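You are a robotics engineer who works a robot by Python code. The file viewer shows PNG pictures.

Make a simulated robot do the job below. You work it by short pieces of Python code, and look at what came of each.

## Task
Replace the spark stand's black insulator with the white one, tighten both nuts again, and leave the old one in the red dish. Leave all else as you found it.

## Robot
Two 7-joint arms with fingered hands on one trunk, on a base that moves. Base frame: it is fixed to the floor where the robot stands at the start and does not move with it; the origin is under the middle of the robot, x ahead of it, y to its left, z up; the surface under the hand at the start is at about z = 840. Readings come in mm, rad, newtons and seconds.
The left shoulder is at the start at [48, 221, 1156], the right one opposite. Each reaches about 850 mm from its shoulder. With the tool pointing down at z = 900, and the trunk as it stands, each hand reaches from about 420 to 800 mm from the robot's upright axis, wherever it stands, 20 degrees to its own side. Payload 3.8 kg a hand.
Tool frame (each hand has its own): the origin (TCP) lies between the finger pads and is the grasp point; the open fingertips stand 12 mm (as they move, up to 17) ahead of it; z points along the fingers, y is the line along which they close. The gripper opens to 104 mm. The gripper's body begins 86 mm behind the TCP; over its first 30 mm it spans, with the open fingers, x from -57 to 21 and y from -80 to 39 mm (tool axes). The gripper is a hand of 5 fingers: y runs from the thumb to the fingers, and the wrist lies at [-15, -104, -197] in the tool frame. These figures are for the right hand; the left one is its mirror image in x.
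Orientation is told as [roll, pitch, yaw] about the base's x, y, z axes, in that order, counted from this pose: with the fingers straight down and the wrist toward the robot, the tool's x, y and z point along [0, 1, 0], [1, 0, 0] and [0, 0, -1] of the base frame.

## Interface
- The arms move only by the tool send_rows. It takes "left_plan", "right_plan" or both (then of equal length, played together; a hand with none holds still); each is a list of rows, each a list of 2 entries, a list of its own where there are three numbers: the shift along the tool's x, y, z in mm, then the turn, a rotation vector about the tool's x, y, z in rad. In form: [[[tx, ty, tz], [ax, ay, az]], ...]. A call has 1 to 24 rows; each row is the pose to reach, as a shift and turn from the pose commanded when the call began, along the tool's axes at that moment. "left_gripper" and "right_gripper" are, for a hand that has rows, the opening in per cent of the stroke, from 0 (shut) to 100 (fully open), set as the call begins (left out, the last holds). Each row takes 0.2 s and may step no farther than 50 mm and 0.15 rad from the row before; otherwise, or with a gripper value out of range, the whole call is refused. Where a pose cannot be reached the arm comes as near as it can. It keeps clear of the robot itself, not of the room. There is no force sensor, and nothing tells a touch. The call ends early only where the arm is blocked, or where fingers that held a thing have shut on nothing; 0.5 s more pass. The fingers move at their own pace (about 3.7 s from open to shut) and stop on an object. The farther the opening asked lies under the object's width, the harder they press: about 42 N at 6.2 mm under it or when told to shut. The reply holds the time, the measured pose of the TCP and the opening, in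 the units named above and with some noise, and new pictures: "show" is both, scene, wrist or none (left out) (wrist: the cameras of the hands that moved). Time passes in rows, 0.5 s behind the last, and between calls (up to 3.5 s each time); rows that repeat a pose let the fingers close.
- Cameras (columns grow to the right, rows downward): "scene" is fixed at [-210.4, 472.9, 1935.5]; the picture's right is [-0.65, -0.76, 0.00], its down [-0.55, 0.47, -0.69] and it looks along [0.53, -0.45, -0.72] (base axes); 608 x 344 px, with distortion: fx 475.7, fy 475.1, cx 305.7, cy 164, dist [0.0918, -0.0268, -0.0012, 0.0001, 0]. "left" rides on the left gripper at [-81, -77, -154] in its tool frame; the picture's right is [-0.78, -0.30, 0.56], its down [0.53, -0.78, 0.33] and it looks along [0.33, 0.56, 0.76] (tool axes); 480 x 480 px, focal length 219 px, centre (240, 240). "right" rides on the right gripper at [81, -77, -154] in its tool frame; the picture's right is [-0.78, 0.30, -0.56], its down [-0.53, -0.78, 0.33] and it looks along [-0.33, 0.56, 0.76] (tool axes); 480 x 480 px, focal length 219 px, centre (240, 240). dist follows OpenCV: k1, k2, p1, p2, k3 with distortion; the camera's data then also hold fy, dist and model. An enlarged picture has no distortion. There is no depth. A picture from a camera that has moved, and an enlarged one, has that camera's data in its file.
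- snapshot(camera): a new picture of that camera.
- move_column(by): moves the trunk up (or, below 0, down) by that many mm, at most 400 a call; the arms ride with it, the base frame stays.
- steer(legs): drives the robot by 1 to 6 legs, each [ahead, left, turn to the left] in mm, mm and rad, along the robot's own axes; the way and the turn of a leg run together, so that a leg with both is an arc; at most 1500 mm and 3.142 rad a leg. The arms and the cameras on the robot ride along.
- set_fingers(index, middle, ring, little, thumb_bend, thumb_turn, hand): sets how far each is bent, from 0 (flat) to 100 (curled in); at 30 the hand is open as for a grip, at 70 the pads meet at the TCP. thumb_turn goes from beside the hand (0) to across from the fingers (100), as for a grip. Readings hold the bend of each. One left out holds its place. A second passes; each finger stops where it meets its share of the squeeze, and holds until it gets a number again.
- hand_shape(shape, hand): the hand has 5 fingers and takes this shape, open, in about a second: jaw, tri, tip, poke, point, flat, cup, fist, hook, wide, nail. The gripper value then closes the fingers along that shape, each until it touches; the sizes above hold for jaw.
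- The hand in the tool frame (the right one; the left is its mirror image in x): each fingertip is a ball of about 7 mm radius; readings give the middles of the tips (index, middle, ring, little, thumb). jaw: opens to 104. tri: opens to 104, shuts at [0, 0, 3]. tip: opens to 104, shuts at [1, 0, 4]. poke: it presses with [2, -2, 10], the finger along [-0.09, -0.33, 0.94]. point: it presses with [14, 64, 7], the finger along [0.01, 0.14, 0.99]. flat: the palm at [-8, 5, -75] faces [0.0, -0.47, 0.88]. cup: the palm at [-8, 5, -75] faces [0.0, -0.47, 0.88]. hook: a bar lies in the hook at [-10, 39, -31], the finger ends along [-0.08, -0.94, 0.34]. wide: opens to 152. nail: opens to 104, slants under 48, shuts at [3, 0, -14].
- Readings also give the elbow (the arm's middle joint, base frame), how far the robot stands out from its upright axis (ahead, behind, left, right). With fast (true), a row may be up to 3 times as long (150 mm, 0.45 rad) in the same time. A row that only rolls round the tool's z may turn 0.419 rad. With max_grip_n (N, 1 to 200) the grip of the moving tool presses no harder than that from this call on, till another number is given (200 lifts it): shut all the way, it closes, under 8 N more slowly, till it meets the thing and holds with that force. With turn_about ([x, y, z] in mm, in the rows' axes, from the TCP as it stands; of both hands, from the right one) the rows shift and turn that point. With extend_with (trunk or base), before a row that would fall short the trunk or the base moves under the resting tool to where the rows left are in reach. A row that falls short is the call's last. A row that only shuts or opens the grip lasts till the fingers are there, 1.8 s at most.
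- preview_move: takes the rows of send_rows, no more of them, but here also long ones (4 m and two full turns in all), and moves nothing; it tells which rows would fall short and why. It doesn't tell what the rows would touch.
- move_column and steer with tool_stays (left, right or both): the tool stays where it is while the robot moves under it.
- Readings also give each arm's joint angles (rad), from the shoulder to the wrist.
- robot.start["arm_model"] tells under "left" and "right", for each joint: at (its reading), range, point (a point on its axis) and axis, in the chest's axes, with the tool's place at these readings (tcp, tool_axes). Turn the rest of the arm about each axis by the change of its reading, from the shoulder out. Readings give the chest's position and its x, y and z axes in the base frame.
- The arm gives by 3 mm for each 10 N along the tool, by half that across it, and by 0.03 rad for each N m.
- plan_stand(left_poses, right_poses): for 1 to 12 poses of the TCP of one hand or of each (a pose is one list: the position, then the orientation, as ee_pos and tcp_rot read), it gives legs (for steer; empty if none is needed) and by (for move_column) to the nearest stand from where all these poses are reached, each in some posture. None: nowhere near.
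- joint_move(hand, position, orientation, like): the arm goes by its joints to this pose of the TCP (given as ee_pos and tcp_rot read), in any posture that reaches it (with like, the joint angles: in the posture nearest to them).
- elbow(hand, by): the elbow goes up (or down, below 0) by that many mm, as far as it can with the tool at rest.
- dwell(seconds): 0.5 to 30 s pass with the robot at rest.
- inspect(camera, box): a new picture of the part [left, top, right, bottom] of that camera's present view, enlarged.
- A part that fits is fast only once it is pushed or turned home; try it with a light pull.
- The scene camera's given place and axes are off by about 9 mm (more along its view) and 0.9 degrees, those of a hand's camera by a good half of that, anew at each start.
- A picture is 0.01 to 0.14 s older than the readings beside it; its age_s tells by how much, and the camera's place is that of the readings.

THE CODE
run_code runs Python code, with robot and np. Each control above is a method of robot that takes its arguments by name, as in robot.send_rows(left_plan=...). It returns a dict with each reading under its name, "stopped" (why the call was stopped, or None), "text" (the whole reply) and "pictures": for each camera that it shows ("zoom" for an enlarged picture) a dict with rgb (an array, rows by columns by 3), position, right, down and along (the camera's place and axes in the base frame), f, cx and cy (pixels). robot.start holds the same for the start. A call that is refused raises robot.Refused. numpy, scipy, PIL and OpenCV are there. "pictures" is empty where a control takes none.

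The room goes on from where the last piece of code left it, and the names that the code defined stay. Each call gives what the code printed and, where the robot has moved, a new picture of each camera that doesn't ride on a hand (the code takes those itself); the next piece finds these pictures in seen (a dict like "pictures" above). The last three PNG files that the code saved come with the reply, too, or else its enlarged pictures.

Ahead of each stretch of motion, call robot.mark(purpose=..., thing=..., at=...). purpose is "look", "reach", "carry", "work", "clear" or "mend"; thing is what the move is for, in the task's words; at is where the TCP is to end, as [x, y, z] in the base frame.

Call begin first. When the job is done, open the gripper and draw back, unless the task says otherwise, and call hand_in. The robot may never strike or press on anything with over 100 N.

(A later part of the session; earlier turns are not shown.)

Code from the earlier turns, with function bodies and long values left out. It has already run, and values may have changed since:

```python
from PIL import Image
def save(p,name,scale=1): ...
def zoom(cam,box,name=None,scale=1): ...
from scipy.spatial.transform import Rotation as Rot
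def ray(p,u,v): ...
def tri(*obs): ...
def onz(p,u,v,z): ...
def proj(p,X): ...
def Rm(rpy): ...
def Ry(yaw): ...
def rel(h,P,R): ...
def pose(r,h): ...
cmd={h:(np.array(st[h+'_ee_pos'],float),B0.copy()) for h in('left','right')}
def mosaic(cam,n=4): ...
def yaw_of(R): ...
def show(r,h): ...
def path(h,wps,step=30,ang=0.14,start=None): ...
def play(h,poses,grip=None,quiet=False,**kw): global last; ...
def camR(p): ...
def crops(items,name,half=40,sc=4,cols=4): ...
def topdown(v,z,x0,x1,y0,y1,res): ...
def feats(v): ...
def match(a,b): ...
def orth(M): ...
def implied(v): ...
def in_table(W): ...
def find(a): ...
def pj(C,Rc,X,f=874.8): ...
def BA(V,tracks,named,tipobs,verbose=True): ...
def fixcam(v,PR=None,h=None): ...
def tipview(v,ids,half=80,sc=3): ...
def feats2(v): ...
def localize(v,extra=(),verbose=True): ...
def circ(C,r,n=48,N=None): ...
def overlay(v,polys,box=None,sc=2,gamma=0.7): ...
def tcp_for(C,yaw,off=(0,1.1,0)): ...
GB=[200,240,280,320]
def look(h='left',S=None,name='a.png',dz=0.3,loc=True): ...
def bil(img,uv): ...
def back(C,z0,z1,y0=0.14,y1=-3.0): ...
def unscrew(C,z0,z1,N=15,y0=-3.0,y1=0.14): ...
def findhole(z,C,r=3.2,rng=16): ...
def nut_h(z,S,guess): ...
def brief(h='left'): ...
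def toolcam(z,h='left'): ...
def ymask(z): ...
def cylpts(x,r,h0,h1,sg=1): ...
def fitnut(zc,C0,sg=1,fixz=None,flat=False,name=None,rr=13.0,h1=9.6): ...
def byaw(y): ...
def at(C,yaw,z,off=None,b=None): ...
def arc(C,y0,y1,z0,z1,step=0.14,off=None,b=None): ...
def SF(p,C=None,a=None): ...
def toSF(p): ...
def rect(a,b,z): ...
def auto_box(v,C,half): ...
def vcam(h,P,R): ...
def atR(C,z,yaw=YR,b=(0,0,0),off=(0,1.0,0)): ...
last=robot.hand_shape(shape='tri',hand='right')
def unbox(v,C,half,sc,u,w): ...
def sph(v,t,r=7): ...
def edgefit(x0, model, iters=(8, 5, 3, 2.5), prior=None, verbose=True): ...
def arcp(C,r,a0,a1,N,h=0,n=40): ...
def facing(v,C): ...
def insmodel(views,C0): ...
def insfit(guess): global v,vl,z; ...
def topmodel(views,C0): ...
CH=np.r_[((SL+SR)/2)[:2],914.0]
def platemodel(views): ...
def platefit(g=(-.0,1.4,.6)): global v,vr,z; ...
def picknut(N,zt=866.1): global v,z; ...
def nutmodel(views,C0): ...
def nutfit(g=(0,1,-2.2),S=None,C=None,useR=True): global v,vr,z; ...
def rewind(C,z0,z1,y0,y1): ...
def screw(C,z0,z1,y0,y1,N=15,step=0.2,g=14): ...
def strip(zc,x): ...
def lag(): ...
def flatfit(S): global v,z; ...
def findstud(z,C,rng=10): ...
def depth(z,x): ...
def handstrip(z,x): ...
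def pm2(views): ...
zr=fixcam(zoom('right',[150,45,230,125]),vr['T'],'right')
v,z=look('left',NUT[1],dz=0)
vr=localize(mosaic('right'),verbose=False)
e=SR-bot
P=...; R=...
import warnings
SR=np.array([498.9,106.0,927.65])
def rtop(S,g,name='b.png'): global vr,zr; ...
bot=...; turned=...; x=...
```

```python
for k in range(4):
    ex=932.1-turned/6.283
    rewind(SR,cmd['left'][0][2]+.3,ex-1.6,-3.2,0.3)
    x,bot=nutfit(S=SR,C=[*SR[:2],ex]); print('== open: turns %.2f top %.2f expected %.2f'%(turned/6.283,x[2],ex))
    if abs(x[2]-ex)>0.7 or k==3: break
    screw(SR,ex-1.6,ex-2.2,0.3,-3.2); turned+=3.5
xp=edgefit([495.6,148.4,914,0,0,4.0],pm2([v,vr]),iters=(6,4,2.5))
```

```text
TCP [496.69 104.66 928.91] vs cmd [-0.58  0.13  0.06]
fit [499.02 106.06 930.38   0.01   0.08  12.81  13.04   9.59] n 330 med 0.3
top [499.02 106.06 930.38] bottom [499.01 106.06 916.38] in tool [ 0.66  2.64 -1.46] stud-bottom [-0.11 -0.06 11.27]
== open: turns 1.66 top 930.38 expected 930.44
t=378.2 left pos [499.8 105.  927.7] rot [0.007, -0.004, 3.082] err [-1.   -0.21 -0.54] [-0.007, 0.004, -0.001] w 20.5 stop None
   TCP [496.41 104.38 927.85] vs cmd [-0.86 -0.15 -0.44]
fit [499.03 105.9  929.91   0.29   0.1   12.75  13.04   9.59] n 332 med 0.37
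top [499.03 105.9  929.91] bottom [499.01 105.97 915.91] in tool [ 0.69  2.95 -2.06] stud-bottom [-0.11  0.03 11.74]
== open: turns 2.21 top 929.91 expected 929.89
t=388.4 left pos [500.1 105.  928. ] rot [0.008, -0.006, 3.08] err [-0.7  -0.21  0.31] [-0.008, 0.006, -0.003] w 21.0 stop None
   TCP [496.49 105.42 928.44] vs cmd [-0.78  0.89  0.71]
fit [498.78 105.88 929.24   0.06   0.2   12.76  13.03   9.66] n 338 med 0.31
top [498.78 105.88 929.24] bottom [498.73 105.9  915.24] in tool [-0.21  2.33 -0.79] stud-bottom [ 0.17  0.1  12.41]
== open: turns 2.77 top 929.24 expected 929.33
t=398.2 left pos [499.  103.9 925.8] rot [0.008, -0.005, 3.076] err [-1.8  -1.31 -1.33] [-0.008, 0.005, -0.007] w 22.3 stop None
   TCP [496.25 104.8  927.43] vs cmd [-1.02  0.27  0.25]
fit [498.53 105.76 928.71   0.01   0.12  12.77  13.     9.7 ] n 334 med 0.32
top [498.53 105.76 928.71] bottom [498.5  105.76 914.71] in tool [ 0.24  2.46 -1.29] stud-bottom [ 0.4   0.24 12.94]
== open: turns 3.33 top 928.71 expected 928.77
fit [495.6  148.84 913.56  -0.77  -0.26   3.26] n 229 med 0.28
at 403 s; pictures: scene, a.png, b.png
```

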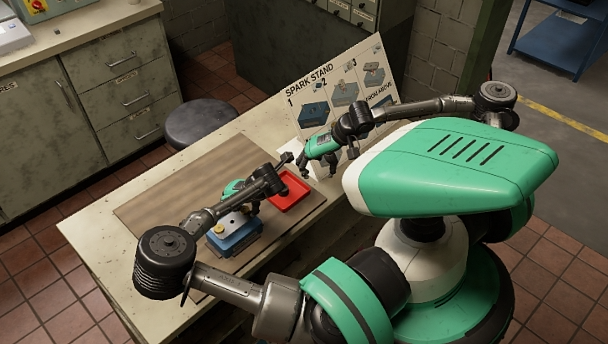

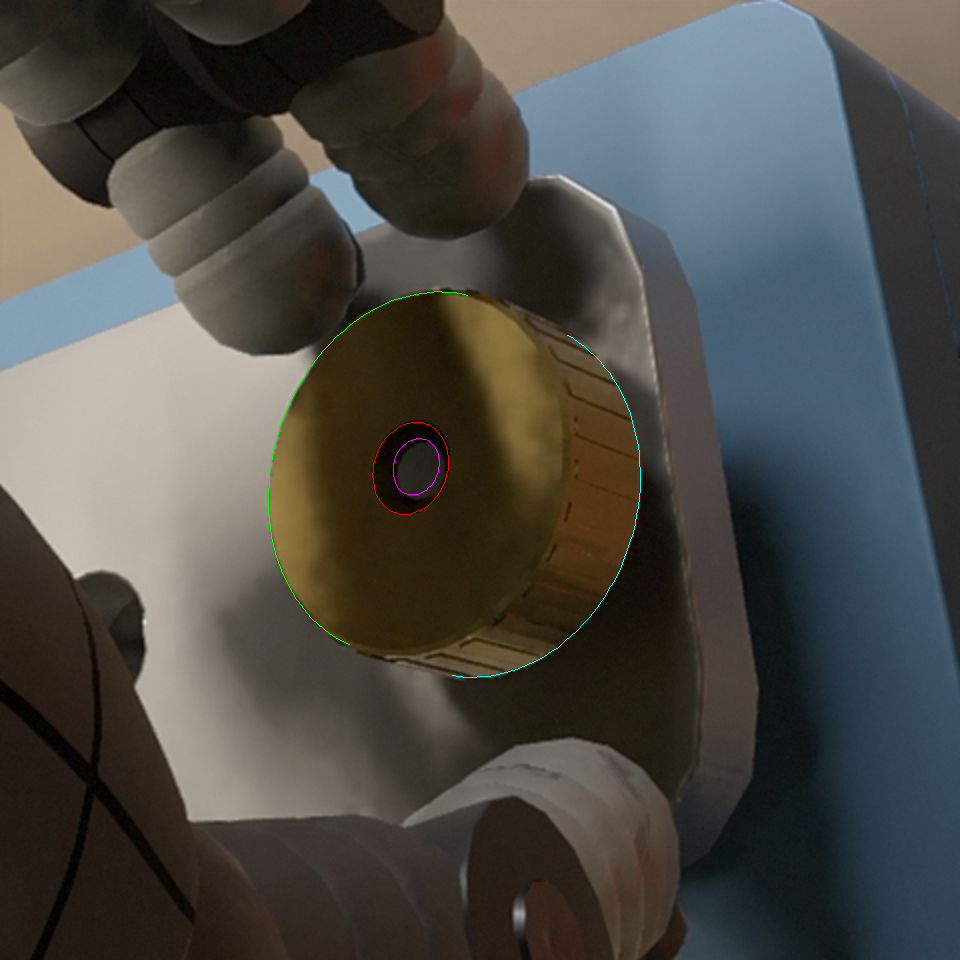

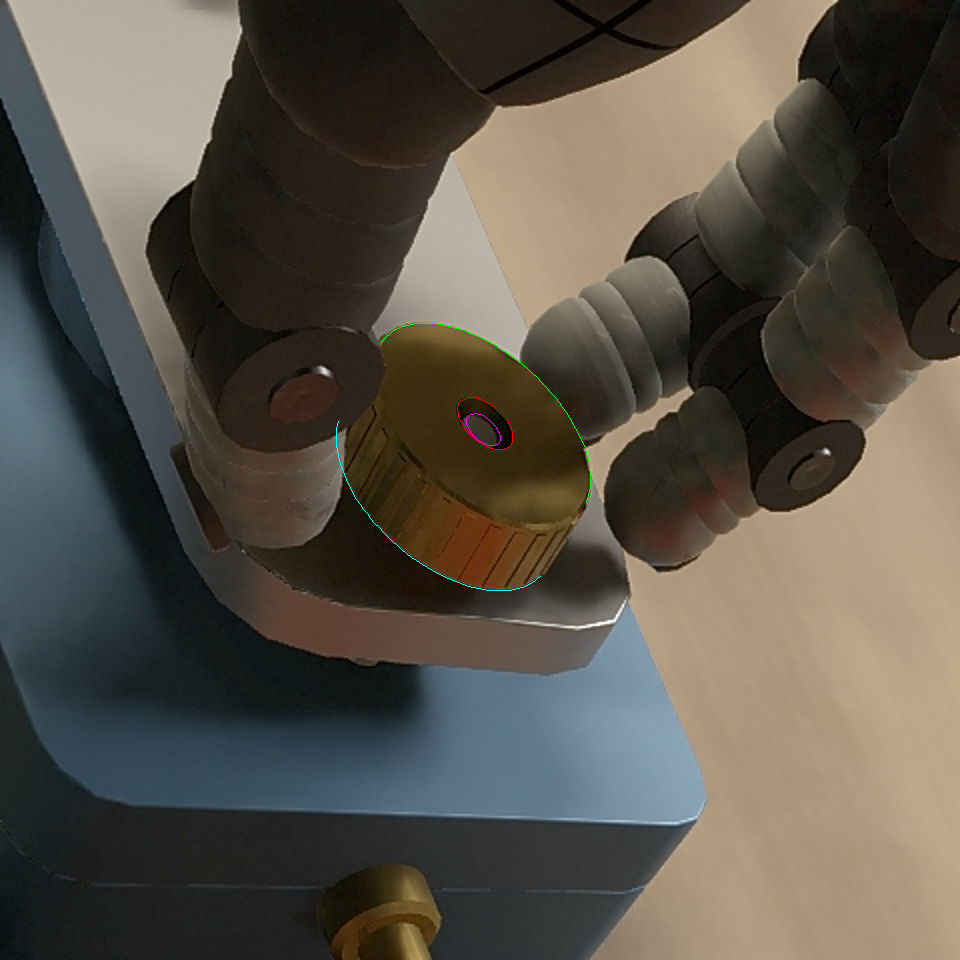

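```python
def hstrip():
    z_=zoom('left',GB); zc=toolcam(z_); uv,s=findhole(zc,np.array([0,1.5,-2.]),rng=24); C=onz(zc,*uv,-2.0)
    a=facing(zc,C)+np.deg2rad(np.arange(70,-70,-.125))
    rows=[bil(z_['rgb'].astype(float),proj(zc,C+np.stack([13*np.cos(a),13*np.sin(a),0*a+h],1))) for h in np.linspace(-1,9,100)]
    s=np.array(rows); print('   nut in tool',C,'tips',np.array(last['left_fingertips'])[[0,1,4],:2].tolist(),'yaw err',round(Rot.from_matrix(pose(last,'left')[1]@cmd['left'][1].T).as_rotvec()[2]*1000,1))
    return (255*(s/max(1,np.percentile(s,99))).clip(0,1)**.7).astype(np.uint8),z_
def showHS(HS):
    Image.fromarray(np.vstack([h[0] for h in HS])).save('c.png'); Image.fromarray(np.hstack([(255*(h[1]['rgb'][60:440,40:360]/255.)**.7).astype(np.uint8) for h in HS[-5:]])).save('a.png')
SR=np.array([498.7,105.9,927.65])
play('left',[at(SR,0.3,927.0)]*4,grip=14,max_grip_n=30); yw=.3; HS=[hstrip()]
play('left',arc(SR,yw,-3.2,927.0,926.6,.16)); turned+=3.5; yw=-3.2; HS.append(hstrip()); showHS(HS); rtop(SR,928.2);
```

```text
t=404.1 left pos [495.8 104.4 926.9] rot [-0.001, 0.001, 0.298] err [-1.27 -0.03 -0.1 ] [-0.001, 0.001, -0.002] w 19.3 stop None
   nut in tool [ 0.2   2.35 -2.  ] tips [[-9.6, 16.1], [10.0, 16.2], [-1.4, -15.1]] yaw err -2.0
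t=409.0 left pos [501.  105.3 925.9] rot [0.003, 0.001, 3.079] err [ 0.4   0.19 -0.7 ] [-0.003, -0.001, -0.004] w 18.8 stop None
   nut in tool [ 0.76  2.21 -2.  ] tips [[-8.6, 16.0], [8.5, 17.0], [0.8, -15.1]] yaw err -4.2
   right cam: top 927.40 off 0.03 px score 0.49
at 409 s; pictures: scene, c.png, a.png, b.png
```

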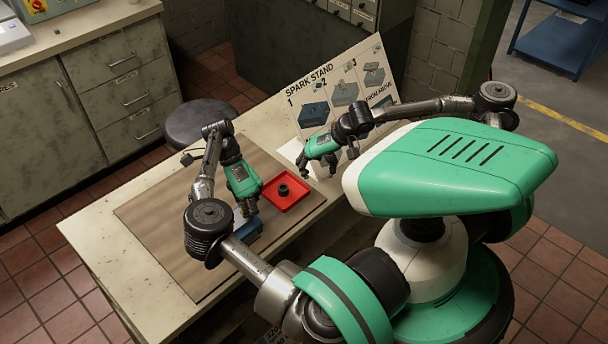

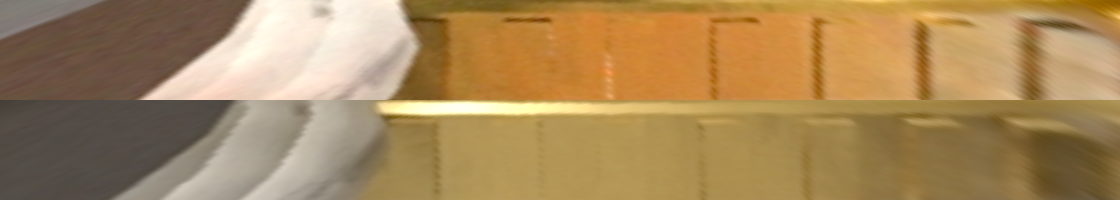

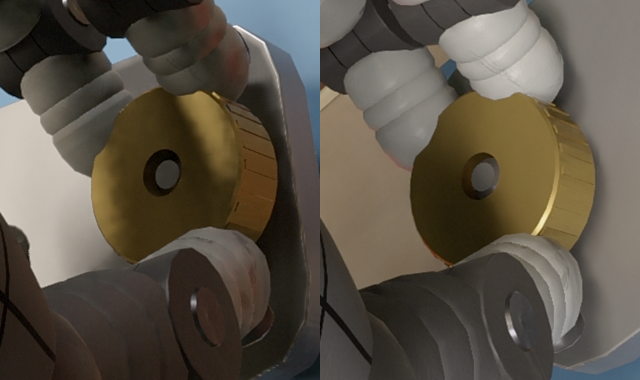

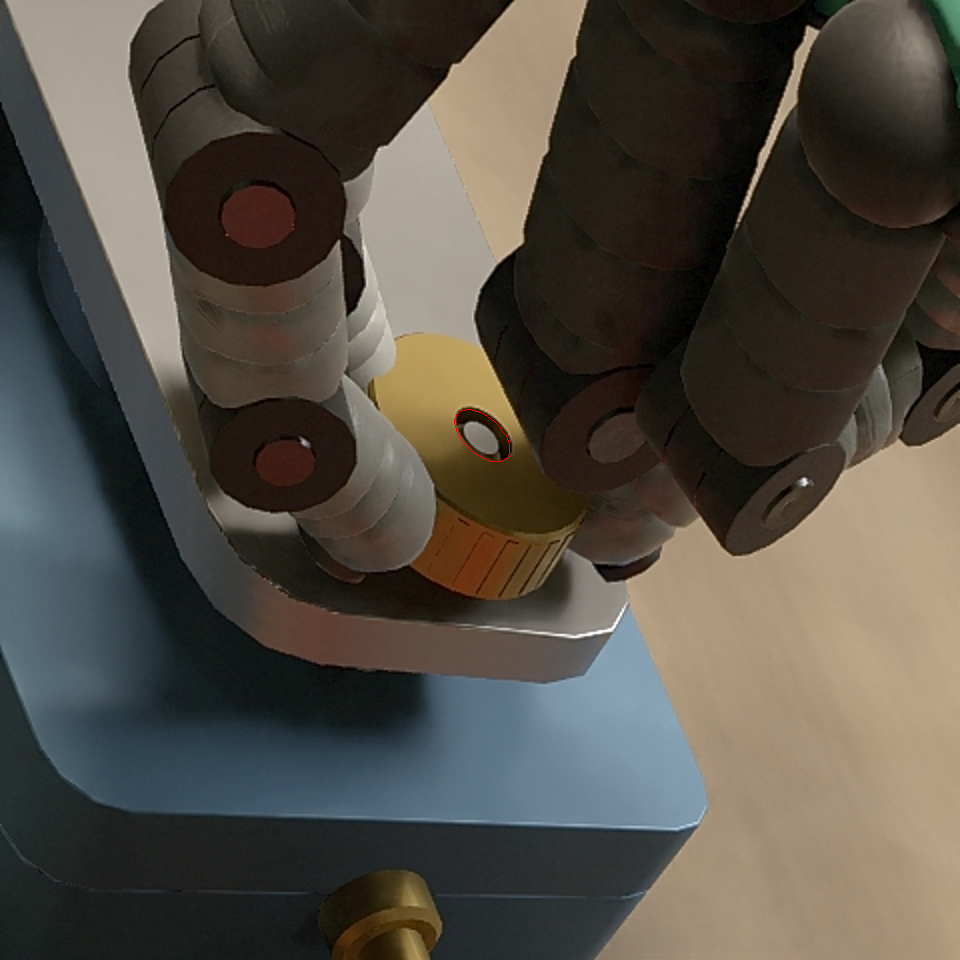

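```python
rewind(SR,926.8,926.6,-3.2,0.3)
x,bot=nutfit(S=SR,C=[*SR[:2],928.15]); SR[:2]=x[:2]; print('open top',x[2])
OFF=np.array([0,1.8,0])
play('left',[at(SR,0.3,926.6)]*4,grip=14,max_grip_n=30); yw=.3; HS=[hstrip()]
for k in range(2):
    play('left',arc(SR,yw,yw-1.01,926.6,926.6,.13)); turned+=1.01; yw-=1.01; HS.append(hstrip())
    if Rot.from_matrix(pose(last,'left')[1]@cmd['left'][1].T).as_rotvec()[2]>0.009: break
showHS(HS); rtop(SR,928.0); print(turned/6.283)
```

```text
TCP [495.61 105.09 926.9 ] vs cmd [-1.46  0.66  0.3 ]
fit [498.39 105.59 928.21   0.14   0.08  12.72  13.     9.69] n 336 med 0.38
top [498.39 105.59 928.21] bottom [498.37 105.62 914.21] in tool [-0.34  2.8  -1.32] stud-bottom [ 0.33  0.28 13.44]
open top 928.2117633483228
t=415.6 left pos [495.3 105.6 924.5] rot [-0.003, 0.002, 0.297] err [-1.27  1.55 -2.1 ] [-0.003, 0.001, -0.003] w 17.5 stop None
   nut in tool [-0.41  2.62 -2.  ] tips [[-8.1, 17.2], [8.6, 15.5], [-0.5, -15.1]] yaw err -3.0
t=417.7 left pos [495.6 106.7 924.5] rot [-0.001, 0.0, -0.709] err [-1.44  0.85 -2.1 ] [-0.001, 0.001, 0.001] w 18.0 stop None
   nut in tool [ 0.28  2.81 -2.  ] tips [[-9.7, 16.9], [10.5, 16.0], [-0.5, -15.1]] yaw err 1.0
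t=419.7 left pos [497.8 106.9 924.3] rot [0.004, -0.005, -1.716] err [-0.99  0.36 -2.3 ] [-0.006, -0.003, 0.004] w 18.3 stop None
   nut in tool [ 0.25  2.31 -2.  ] tips [[-7.7, 17.5], [10.5, 16.0], [-0.5, -15.1]] yaw err 4.0
   right cam: top 927.98 off 1.79 px score 0.15
4.204997612605443
at 420 s; pictures: scene, c.png, a.png, b.png
```

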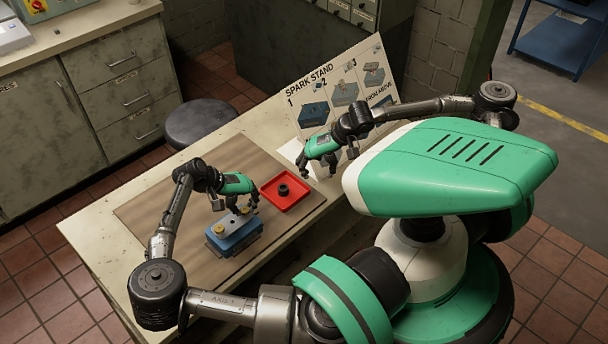

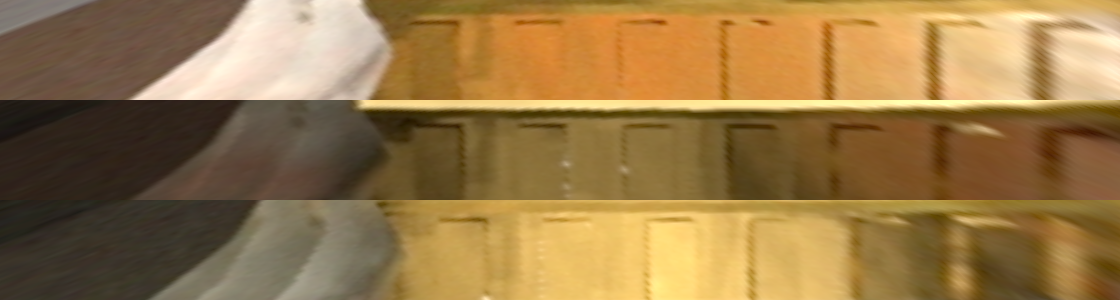

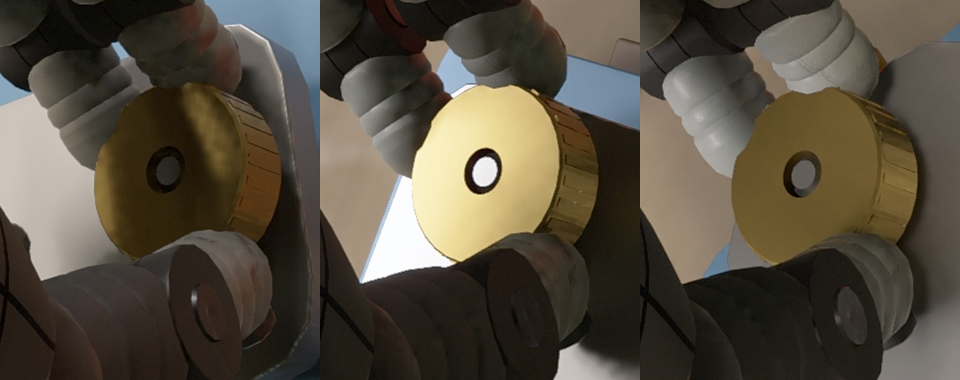

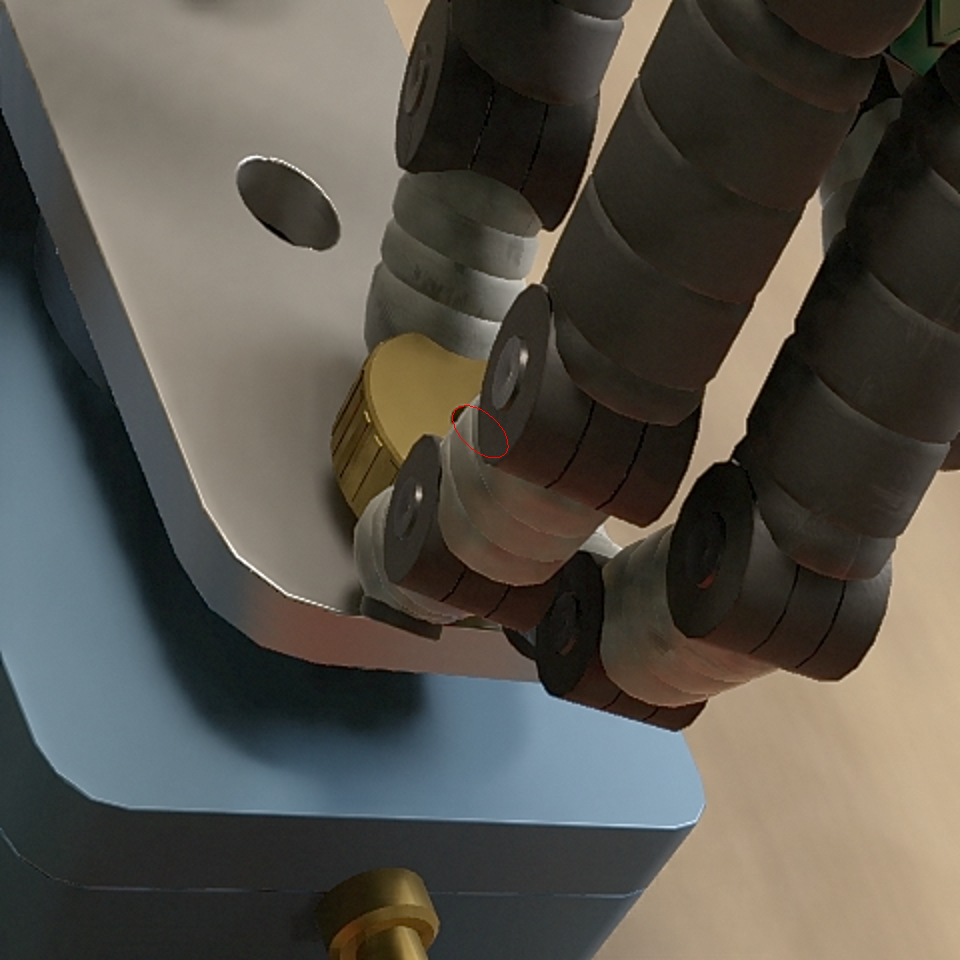

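```python
HS=HS[-1:]
for k in range(2):
    play('left',arc(SR,yw,yw-.08,926.6,926.6,.08)); turned+=.08; yw-=.08; HS.append(hstrip())
showHS(HS); zoom('scene',[190,200,280,260],'b.png',2);
```

```text
t=420.2 left pos [498.  106.8 924.1] rot [0.002, -0.005, -1.792] err [-0.94  0.28 -2.5 ] [-0.005, -0.001, 0.008] w 17.7 stop None
   nut in tool [ 0.49  2.35 -2.  ] tips [[-7.7, 17.5], [10.5, 16.0], [-0.5, -15.1]] yaw err 8.0
t=420.9 left pos [498.2 106.7 924.2] rot [0.004, -0.004, -1.881] err [-0.89  0.21 -2.4 ] [-0.005, -0.003, -0.001] w 18.3 stop None
   nut in tool [ 0.29  2.2  -2.  ] tips [[-7.7, 17.5], [10.5, 16.0], [-0.5, -15.1]] yaw err -1.0
at 421 s; pictures: scene, c.png, a.png, b.png
```

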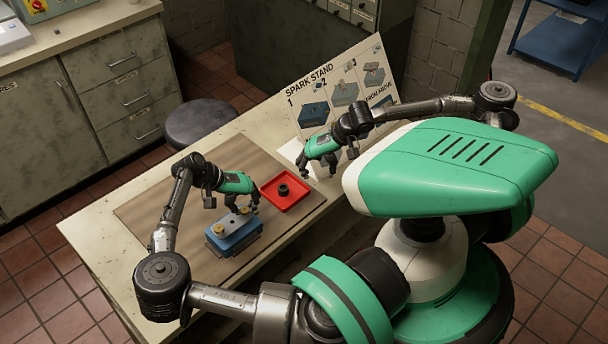

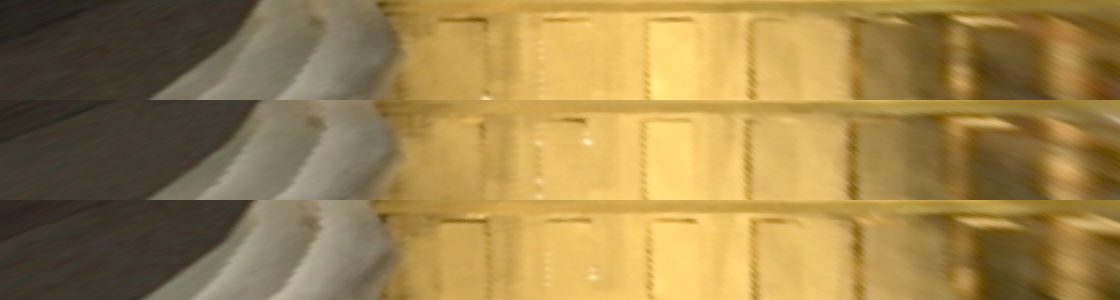

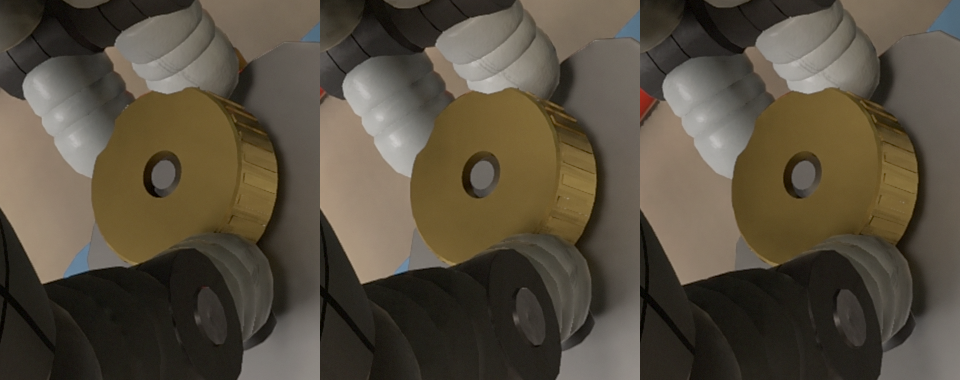

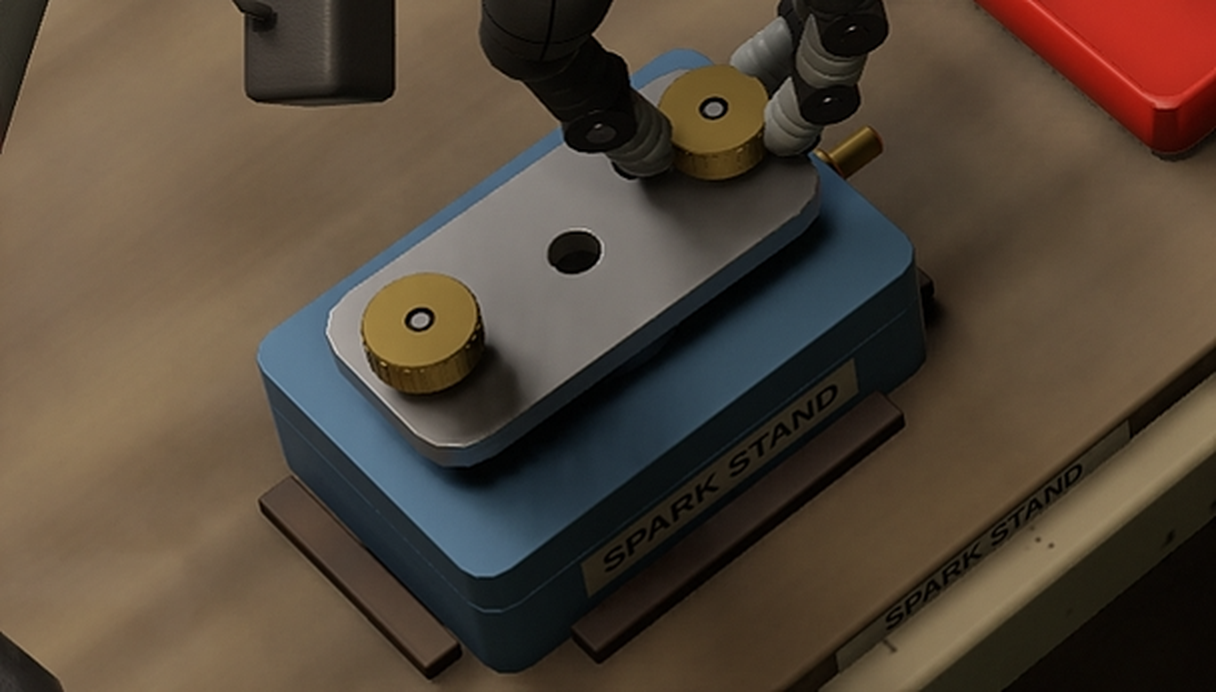

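```python
HS=HS[-1:]
for d in (.56,.78):
    play('left',arc(SR,yw,yw-d,926.6,926.6,.13)); turned+=d; yw-=d; HS.append(hstrip())
    if Rot.from_matrix(pose(last,'left')[1]@cmd['left'][1].T).as_rotvec()[2]>0.012: break
showHS(HS); print(turned/6.283); rtop(SR,927.8);
```

```text
t=422.3 left pos [500.8 106.  925.9] rot [0.005, -0.003, -2.429] err [ 0.82  0.02 -0.7 ] [-0.006, -0.001, 0.011] w 17.9 stop None
   nut in tool [-0.38  1.74 -2.  ] tips [[-8.8, 15.8], [8.2, 15.9], [0.4, -16.2]] yaw err 11.0
t=423.9 left pos [498.   99.4 925.4] rot [0.007, -0.002, 3.061] err [-2.49 -5.34 -1.2 ] [-0.007, 0.003, -0.002] w 12.3 stop None
   nut in tool [ 0.31  2.15 -2.  ] tips [[-8.2, 16.7], [9.4, 7.8], [9.3, -4.3]] yaw err -2.2
4.443737068279484
   right cam: top 929.88 off 1.57 px score 0.29
at 424 s; pictures: scene, c.png, a.png, b.png
```

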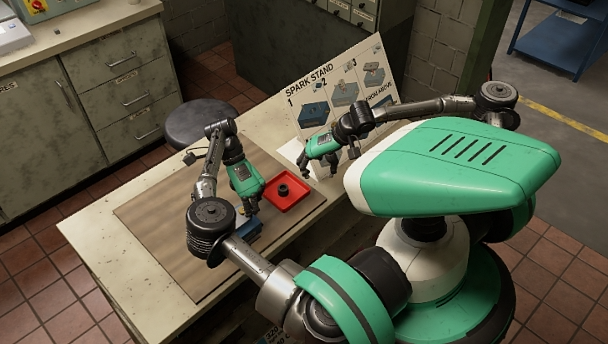

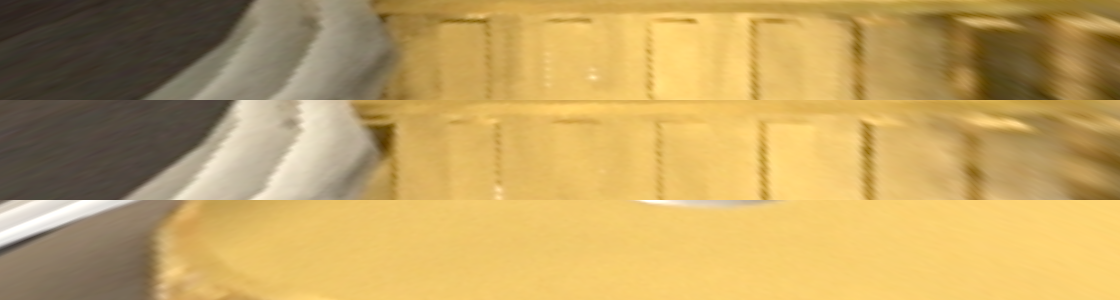

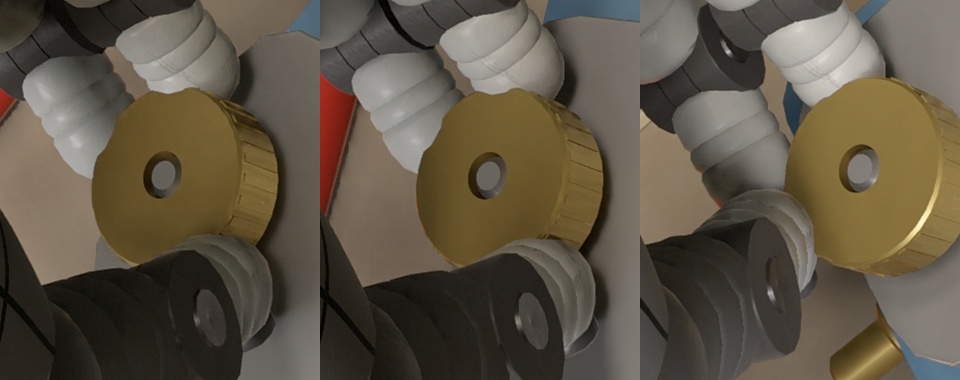

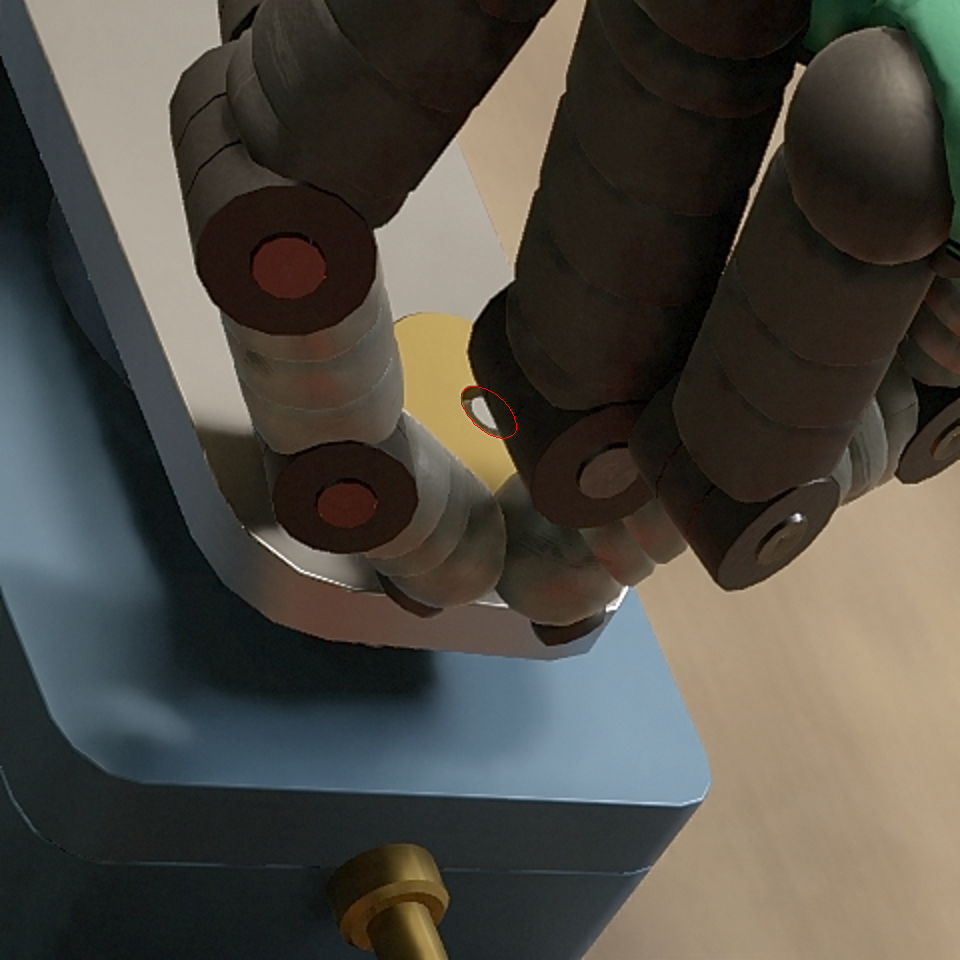

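```python
zs0=zoom('scene',[190,200,280,260])
robot.mark(purpose='clear',thing='right nut',at=[499,106,950])
P,R=cmd['left']
play('left',[(P+[-.8,-2,0],R)]*5,grip=37)
print(last['left_fingertips']); z_=zoom('left',GB)
play('left',path('left',[(P+[-.8,-1,22],R,8)]))
vl=fixcam(mosaic('left')); vr=localize(mosaic('right'))
overlay(vl,[],auto_box(vl,CH,400),1.2).save('a.png')
xp=edgefit([495.6,148.4,914,0,0,3.8],pm2([vr]),iters=(7,4,2.5),prior=[2,2,.3,9,9,9])
overlay(vr,[p for w,p in pm2([vr])(xp)],auto_box(vr,CH,300),1.6).save('b.png')
zs1=zoom('scene',[190,200,280,260]); Image.fromarray(np.vstack([zs0['rgb'],zs1['rgb']])).resize((912,1038)).save('c.png')
```

```text
t=425.1 left pos [499.9 102.9 925. ] rot [0.002, 0.001, 3.065] err [ 0.21  0.16 -1.6 ] [-0.002, -0.001, 0.002] w 38.3 stop None
[[-9.1, 26.2, 4.0], [9.4, 25.9, 3.8], [25.2, -7.4, -54.7], [36.5, -8.0, -61.7], [0.1, -27.9, 3.1]]
t=426.1 left pos [499.1 103.8 947.1] rot [0.004, 0.002, 3.067] err [-0.59  0.06 -1.5 ] [-0.004, -0.002, 0.004] w 38.2 stop None
loc n 138 med 0.15 TCP [ 443.88 -103.46  959.06] sd [0.06 0.13 0.1 ] vs cmd [-1.12  1.54 -0.94] vs read [0.33 1.11 0.62] rot vs cmd mrad [-2.18 -0.55  1.03]
fit [496.81 150.45 914.05  -0.19  -0.     3.12] n 187 med 0.12
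at 426 s; pictures: scene, a.png, b.png, c.png
```

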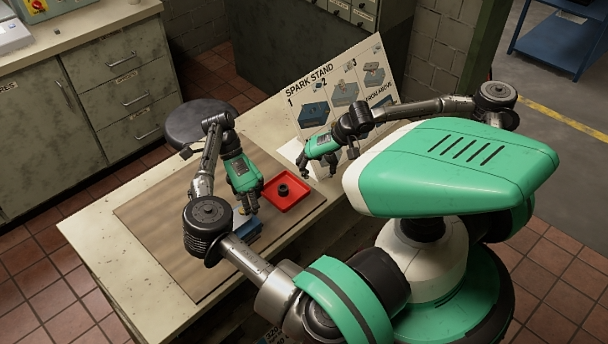

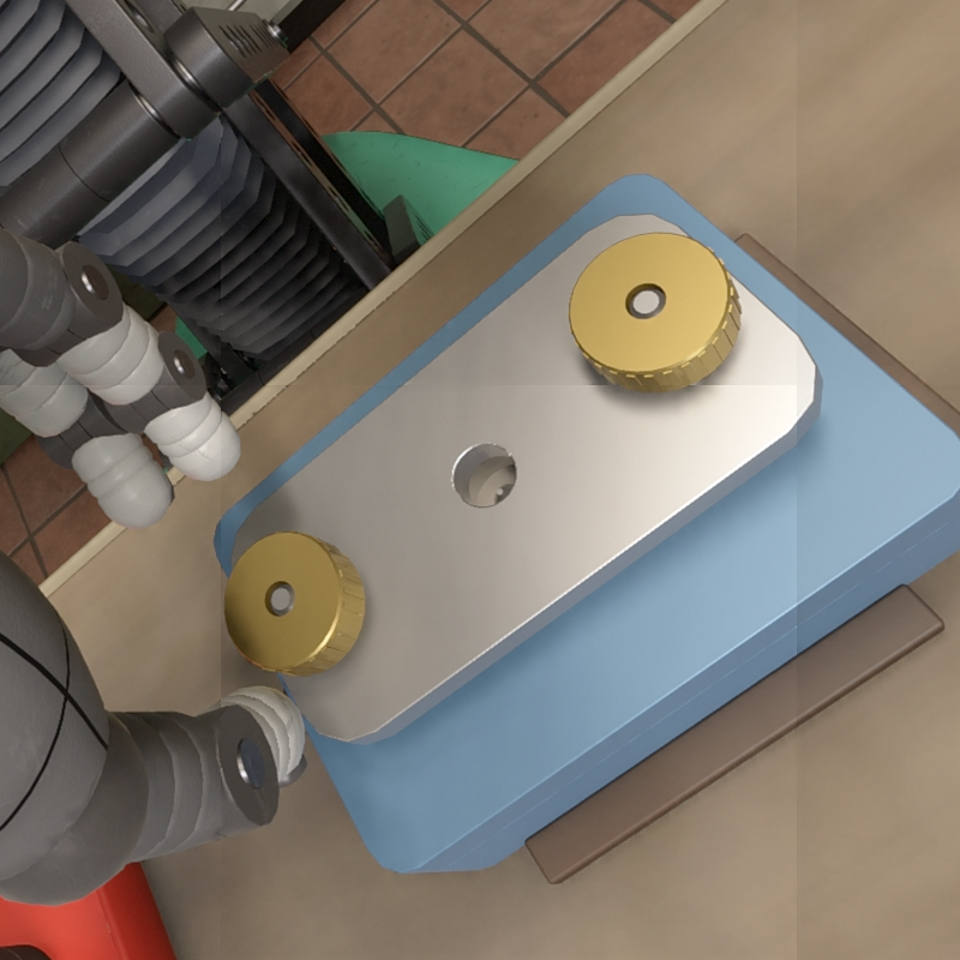

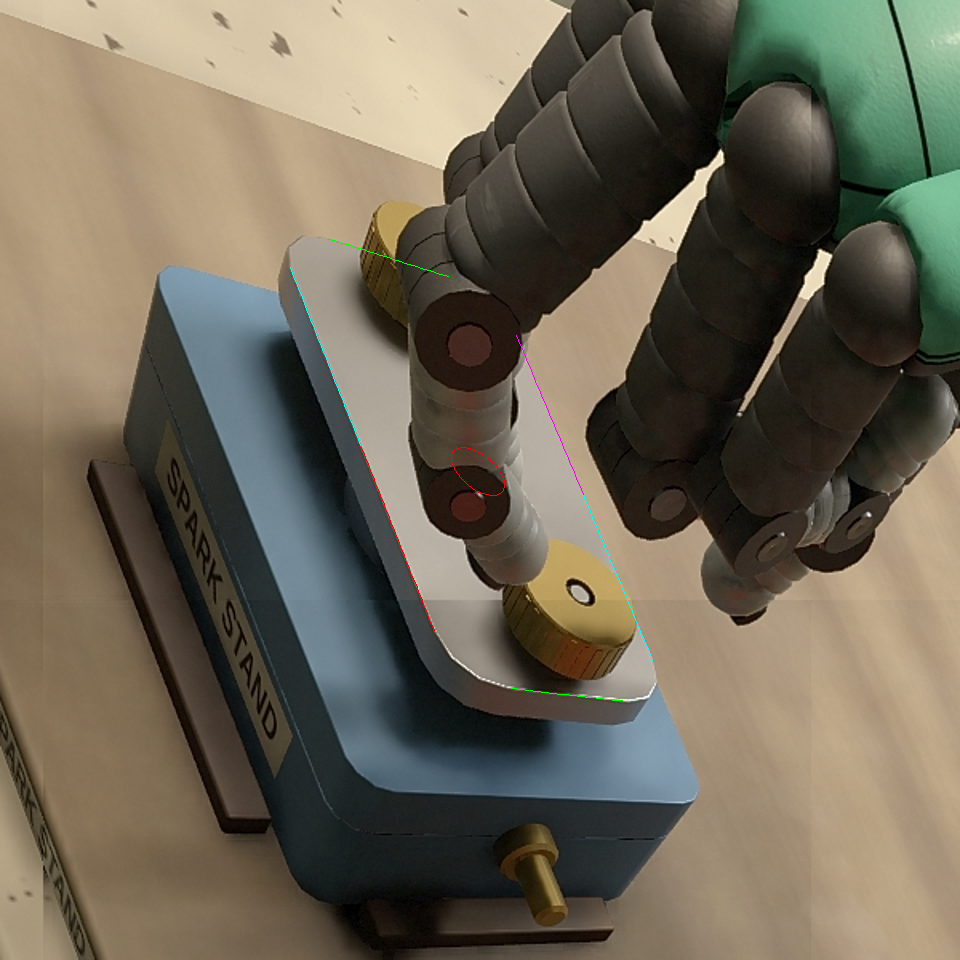

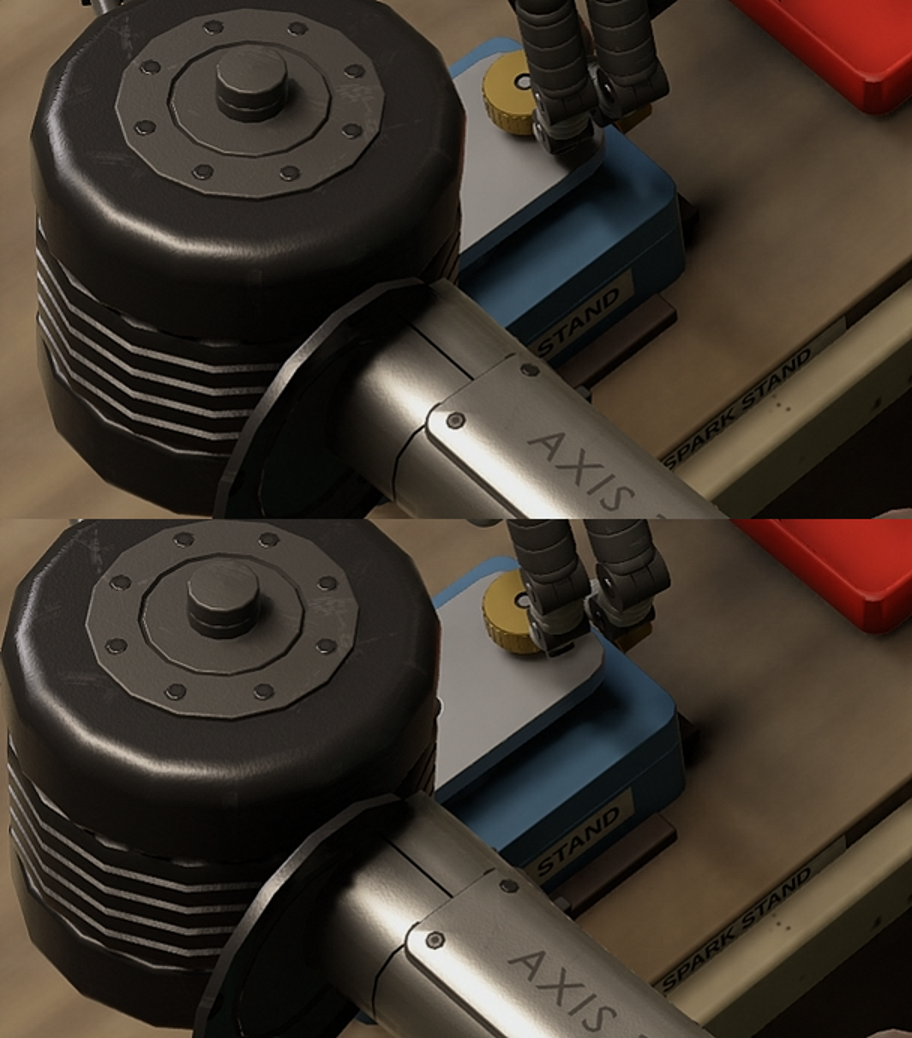

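```python
SR=onz(*unbox(vr,CH,300,1.6,581,592),927.65); SLg=onz(*unbox(vl,CH,400,1.2,646.5,302),927.65); SRg=onz(*unbox(vl,CH,400,1.2,281,598),927.65); SL=SLg+SR-SRg; print(SL,SR,SRg)
robot.mark(purpose='reach',thing='left nut',at=[float(SL[0]),float(SL[1]),927])
BY={'y':[-3.0,0.2,1.0],'b':np.array([[-0.2,0.8,0],[-0.5,0.7,0],[-0.4,0.7,0]])}; OFF=np.array([0.2,2.0,0])
P,R=cmd['left']
play('left',path('left',[(P+[-1,18,14],Ry(-2.65)),(*at(SL,-0.35,958),),(*at(SL,0.0,942),8)]))
x,bot=nutfit(S=SL,C=[*SL[:2],927.9]); SL[:2]=x[:2]
xp=edgefit([496.8,150.4,914,0,0,3.2],pm2([v,vr]),iters=(6,4,2.5))
uv,s=findhole(v,SR+[0,0,.2],rng=8); u2,s2=findhole(vr,SR+[0,0,.2],rng=5); print('right nut',tri((v,*uv),(vr,*u2)),s,s2)
xr=edgefit([*SR[:2],927.8,0,0,12.75,13,9.6],nutmodel([v,vr],SR),iters=(5,3,2.5),prior=[9,9,2,9,9,.05,.05,.1])
overlay(v,[],auto_box(v,CH,400),1.2).save('c.png')
```

```text
[494.89 191.98 927.65] [500.69 108.41 927.65] [499.43 106.55 927.65]
t=431.4 left pos [494.4 191.2 947. ] rot [-0.002, -0.004, -0.113] err [ 1.02 -0.11 -0.33] [-0.002, -0.004, 0.004] w 38.2 stop None
t=432.1 left pos [494.  191.9 941.1] rot [-0.004, -0.004, 0.002] err [ 0.63  0.82 -0.9 ] [-0.004, -0.004, 0.002] w 38.2 stop None
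   TCP [492.97 191.28 942.28] vs cmd [-0.4   0.2   0.28]
fit [494.41 191.66 928.04   0.15  -0.01  12.76  13.01   9.59] n 340 med 0.25
top [494.41 191.66 928.04] bottom [494.42 191.7  914.04] in tool [ 0.44  1.41 14.24] stud-bottom [ 0.47  0.29 13.61]
fit [497.14 150.79 913.72  -0.11  -0.45   3.28] n 402 med 0.27
right nut (array([500.56, 108.13, 927.59]), [0.25, 0.25]) 0.6000000000000001 0.5927040838197997
fit [500.37 108.   927.91  -0.44   0.29  12.99  12.99   9.65] n 338 med 0.15
at 432 s; pictures: scene, a.png, b.png, c.png
```

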